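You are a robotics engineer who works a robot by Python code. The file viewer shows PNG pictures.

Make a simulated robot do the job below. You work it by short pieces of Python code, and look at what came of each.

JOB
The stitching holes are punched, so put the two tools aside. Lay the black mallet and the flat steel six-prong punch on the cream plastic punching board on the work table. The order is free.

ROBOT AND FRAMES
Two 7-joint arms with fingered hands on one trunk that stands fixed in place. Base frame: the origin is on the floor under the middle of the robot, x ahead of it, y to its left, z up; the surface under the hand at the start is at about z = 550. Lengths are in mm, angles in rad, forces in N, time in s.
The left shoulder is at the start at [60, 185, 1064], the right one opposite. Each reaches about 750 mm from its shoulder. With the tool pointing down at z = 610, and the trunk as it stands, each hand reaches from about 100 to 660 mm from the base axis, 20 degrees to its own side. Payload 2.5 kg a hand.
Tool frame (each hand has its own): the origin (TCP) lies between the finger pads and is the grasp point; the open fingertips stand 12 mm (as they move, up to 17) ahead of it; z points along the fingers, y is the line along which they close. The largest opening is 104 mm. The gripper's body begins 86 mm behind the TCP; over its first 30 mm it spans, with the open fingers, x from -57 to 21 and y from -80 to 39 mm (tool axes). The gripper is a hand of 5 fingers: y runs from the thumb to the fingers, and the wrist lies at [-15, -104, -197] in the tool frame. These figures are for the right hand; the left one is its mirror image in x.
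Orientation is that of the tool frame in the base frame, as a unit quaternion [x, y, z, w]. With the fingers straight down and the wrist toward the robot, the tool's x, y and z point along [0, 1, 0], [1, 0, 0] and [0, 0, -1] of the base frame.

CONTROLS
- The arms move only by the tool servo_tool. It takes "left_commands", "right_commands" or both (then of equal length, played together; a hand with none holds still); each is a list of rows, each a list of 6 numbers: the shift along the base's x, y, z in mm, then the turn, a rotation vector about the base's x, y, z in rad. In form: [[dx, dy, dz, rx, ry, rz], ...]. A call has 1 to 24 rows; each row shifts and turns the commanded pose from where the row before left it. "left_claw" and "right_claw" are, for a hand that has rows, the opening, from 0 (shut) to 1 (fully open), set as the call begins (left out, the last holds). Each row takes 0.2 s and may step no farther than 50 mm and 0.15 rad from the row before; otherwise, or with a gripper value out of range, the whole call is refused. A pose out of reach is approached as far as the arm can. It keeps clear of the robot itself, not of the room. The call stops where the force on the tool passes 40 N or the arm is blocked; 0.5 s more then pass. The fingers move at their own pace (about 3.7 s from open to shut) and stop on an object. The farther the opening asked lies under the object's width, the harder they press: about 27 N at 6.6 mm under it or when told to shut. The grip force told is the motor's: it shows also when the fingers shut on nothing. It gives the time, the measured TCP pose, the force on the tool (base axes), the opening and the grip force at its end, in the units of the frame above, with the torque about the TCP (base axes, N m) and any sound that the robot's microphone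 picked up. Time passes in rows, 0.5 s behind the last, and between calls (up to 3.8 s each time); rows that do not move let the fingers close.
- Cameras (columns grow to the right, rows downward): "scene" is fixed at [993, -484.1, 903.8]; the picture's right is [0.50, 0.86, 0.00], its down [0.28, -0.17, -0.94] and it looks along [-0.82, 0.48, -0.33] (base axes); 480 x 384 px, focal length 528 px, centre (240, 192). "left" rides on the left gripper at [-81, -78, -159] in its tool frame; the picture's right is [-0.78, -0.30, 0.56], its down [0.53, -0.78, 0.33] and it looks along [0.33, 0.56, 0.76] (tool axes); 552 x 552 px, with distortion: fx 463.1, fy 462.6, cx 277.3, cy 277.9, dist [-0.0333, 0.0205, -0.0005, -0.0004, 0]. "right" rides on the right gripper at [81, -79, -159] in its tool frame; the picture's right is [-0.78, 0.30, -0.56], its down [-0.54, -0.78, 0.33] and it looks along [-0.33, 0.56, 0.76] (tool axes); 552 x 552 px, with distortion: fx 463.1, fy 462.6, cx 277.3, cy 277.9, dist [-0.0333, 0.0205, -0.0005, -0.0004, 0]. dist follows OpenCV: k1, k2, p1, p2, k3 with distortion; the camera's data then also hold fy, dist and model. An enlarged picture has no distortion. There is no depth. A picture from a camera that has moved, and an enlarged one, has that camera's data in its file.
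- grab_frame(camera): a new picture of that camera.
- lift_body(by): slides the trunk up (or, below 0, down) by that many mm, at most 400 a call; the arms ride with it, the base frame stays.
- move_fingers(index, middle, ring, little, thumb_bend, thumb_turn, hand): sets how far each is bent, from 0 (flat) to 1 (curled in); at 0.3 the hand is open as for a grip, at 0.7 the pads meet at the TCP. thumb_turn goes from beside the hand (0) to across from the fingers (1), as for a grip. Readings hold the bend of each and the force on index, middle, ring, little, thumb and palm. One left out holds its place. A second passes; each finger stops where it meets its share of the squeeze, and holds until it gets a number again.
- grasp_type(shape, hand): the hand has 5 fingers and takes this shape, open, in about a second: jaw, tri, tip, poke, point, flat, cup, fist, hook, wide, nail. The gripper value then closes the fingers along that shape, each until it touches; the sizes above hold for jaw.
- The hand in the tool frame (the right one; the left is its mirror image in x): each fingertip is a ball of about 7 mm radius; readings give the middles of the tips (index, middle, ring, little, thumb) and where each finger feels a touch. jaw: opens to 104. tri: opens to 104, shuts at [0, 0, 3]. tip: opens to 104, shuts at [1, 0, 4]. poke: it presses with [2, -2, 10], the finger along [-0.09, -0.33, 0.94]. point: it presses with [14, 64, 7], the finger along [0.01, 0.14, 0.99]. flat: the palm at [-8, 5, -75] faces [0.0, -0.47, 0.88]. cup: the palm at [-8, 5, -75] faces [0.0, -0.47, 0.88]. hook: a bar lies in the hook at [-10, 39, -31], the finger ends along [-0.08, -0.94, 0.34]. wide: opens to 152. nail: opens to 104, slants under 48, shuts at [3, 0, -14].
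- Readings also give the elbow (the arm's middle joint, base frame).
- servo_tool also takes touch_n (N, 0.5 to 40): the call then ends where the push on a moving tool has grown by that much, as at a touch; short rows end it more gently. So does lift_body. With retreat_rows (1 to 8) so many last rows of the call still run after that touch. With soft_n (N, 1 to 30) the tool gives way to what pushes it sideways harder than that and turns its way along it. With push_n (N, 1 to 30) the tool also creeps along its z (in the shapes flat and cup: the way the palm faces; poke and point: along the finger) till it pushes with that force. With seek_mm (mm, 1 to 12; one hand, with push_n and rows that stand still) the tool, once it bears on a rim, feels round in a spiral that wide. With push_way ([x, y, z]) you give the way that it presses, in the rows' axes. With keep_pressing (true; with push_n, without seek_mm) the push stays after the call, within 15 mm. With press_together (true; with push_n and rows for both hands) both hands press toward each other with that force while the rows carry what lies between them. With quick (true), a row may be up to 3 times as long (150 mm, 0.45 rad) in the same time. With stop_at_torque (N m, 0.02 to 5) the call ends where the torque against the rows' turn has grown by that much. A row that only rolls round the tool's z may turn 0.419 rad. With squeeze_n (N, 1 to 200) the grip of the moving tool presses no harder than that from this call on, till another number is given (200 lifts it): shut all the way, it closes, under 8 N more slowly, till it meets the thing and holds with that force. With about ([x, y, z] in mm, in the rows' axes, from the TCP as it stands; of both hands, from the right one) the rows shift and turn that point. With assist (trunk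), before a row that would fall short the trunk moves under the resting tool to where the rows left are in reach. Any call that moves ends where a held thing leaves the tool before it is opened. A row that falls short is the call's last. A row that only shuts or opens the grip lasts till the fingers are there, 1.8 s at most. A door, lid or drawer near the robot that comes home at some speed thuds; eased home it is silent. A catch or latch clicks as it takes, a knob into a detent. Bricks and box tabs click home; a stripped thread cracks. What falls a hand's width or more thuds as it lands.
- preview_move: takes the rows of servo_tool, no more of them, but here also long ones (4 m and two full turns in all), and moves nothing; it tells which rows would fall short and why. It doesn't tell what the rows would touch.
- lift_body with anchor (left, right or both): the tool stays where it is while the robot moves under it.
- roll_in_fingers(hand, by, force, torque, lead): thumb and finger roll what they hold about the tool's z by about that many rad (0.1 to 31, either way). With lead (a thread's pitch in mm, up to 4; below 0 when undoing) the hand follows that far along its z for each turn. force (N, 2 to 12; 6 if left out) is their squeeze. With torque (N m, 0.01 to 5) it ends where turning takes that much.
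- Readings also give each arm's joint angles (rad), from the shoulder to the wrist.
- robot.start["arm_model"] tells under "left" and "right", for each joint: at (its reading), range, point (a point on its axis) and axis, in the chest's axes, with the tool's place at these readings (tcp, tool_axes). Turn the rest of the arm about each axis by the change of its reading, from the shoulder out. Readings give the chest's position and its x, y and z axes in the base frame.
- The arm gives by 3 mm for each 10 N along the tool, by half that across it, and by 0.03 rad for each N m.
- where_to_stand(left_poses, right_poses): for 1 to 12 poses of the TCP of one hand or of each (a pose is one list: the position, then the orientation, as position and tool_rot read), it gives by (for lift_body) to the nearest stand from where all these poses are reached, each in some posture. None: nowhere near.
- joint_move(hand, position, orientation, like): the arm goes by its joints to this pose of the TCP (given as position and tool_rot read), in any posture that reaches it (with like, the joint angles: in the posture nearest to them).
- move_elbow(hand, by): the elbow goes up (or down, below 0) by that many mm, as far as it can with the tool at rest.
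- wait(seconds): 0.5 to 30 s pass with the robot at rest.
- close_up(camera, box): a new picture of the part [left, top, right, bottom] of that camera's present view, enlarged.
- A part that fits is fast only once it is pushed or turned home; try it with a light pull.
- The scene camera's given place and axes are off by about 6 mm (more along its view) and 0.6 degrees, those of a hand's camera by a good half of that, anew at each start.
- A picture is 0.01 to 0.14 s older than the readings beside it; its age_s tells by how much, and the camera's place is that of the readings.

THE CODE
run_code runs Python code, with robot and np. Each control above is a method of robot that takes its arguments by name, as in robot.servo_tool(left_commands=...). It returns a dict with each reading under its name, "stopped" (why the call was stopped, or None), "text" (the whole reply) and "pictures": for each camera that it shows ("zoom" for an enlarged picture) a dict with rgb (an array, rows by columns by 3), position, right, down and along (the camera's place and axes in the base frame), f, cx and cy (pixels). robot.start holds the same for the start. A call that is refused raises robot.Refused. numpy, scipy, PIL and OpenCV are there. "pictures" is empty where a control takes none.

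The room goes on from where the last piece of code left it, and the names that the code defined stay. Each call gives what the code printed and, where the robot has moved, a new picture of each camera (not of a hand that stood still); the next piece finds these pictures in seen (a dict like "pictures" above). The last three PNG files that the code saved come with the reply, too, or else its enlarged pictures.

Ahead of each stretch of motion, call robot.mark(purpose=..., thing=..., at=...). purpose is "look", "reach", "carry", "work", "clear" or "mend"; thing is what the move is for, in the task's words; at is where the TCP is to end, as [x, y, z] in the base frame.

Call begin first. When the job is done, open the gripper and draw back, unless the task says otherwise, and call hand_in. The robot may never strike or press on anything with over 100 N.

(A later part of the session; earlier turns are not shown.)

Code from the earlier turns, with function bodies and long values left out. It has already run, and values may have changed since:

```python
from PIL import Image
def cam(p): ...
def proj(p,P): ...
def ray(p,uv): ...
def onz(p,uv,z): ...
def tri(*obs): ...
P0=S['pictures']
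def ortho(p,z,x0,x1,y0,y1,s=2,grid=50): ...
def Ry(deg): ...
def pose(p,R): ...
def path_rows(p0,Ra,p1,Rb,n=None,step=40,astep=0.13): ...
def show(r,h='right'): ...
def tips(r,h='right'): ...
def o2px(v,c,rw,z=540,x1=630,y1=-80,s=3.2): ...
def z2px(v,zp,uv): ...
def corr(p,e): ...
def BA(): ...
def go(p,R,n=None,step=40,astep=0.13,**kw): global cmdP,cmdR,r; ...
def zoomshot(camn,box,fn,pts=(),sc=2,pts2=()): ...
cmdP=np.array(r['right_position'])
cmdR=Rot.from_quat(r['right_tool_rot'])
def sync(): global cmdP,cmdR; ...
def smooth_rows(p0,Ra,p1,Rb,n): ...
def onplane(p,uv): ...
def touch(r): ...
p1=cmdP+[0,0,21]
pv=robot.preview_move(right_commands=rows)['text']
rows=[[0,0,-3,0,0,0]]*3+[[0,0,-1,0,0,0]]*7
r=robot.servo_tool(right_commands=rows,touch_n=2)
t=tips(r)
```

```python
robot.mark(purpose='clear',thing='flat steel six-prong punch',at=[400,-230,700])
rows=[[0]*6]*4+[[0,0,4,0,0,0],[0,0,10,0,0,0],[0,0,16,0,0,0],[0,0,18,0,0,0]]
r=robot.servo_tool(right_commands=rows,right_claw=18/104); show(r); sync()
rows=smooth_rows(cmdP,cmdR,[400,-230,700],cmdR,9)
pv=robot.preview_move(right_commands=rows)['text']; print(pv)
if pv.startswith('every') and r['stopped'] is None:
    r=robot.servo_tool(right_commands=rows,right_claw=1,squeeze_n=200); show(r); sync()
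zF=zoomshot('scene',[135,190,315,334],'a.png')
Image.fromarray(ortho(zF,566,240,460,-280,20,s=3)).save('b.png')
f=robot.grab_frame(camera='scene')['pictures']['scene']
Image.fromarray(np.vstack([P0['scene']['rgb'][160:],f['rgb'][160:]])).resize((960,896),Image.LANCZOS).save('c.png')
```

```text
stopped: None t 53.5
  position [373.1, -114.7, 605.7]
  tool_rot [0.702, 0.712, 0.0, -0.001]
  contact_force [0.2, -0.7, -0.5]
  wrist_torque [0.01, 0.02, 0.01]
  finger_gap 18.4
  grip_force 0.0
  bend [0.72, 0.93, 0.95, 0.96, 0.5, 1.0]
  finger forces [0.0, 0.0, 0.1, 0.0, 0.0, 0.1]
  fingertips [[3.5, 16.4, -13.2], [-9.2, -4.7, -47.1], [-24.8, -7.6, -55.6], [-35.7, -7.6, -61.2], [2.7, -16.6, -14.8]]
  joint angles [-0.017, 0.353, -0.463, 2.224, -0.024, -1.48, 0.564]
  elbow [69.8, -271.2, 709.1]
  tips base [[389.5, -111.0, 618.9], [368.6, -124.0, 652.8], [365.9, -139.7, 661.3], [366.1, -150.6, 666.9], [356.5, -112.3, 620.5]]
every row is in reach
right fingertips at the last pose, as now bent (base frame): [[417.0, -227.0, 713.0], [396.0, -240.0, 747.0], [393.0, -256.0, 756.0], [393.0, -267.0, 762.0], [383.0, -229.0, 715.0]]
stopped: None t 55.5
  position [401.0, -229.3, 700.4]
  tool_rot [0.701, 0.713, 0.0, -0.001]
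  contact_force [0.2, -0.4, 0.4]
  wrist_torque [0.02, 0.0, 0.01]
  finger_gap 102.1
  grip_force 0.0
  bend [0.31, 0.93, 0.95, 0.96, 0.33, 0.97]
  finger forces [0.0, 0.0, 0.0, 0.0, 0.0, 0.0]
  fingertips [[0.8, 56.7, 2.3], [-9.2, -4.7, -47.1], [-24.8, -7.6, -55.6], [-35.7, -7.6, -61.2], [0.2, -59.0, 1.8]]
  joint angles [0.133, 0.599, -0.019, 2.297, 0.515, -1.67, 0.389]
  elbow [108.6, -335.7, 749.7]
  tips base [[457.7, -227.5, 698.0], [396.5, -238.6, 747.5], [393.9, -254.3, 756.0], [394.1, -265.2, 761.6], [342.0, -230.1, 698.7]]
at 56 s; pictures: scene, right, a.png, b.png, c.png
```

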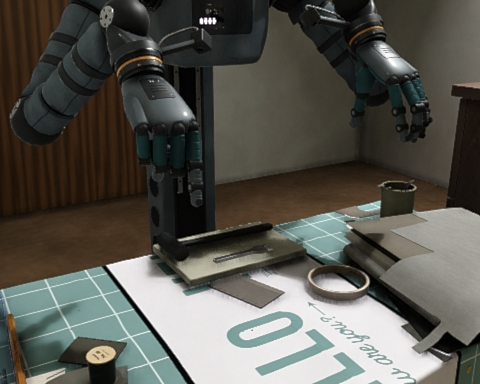

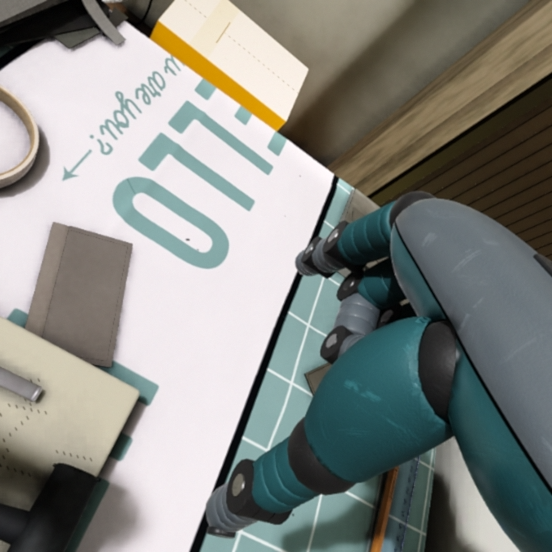

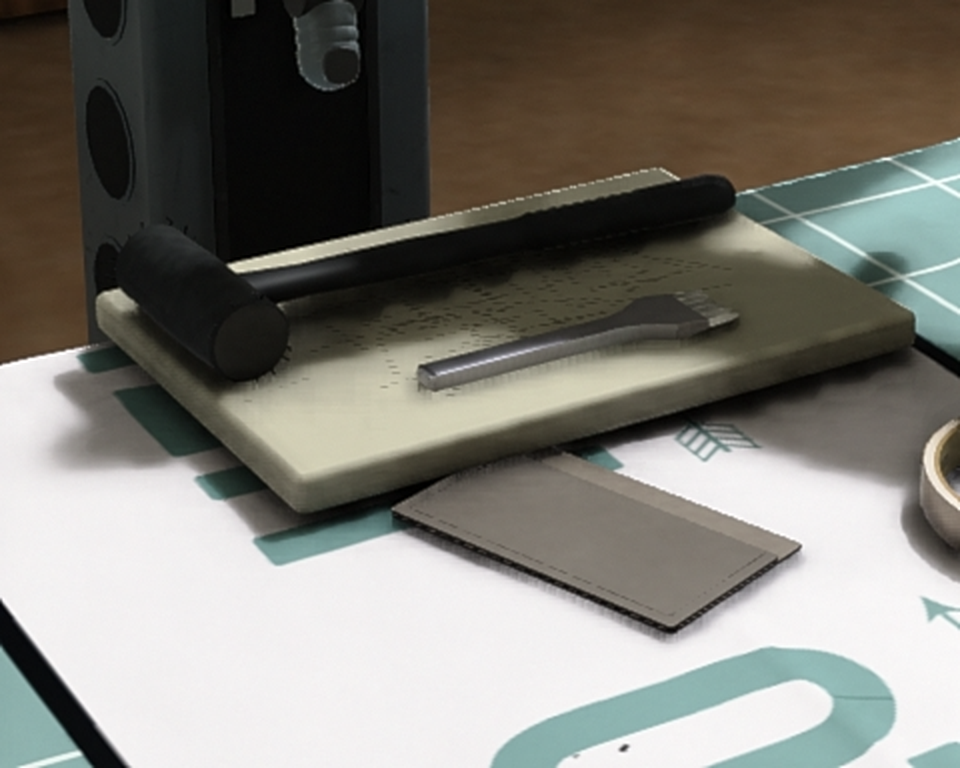

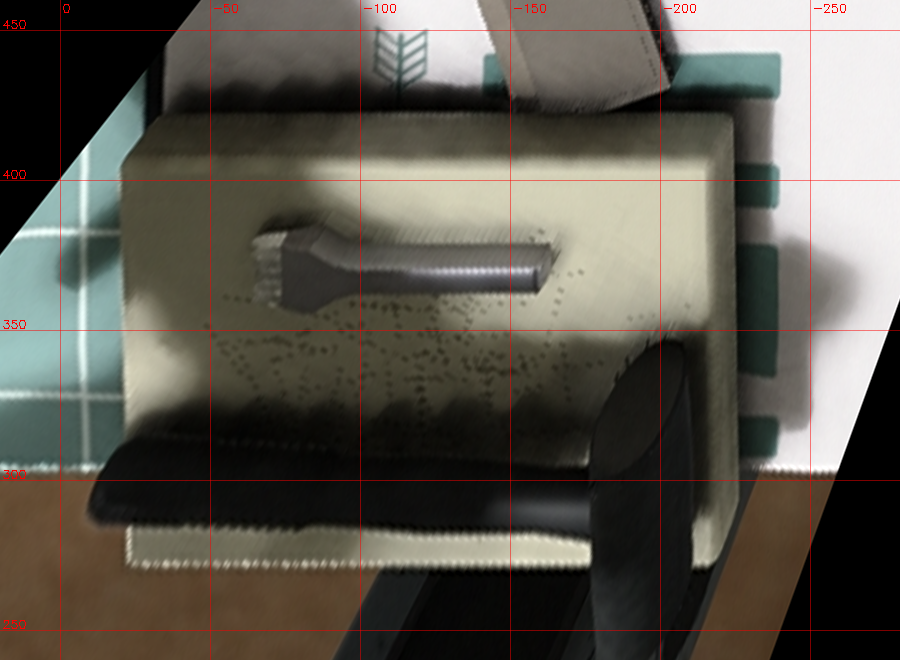

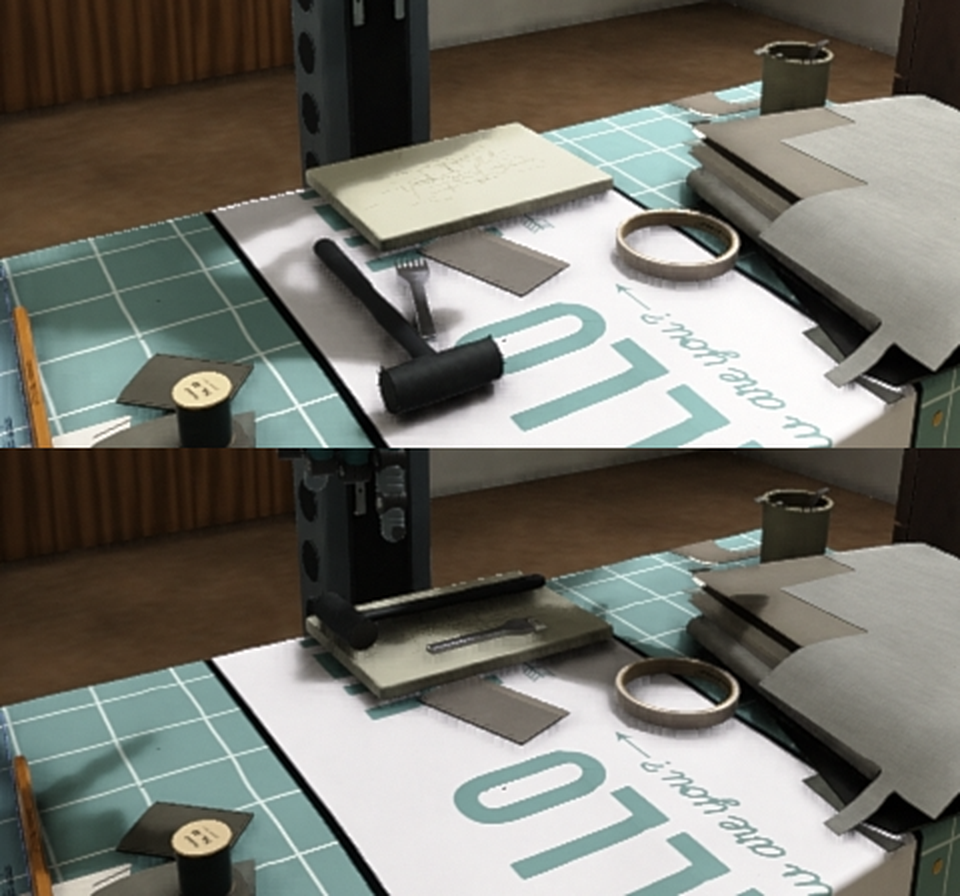

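Request:
hand_in()

```text
Handed in.
```

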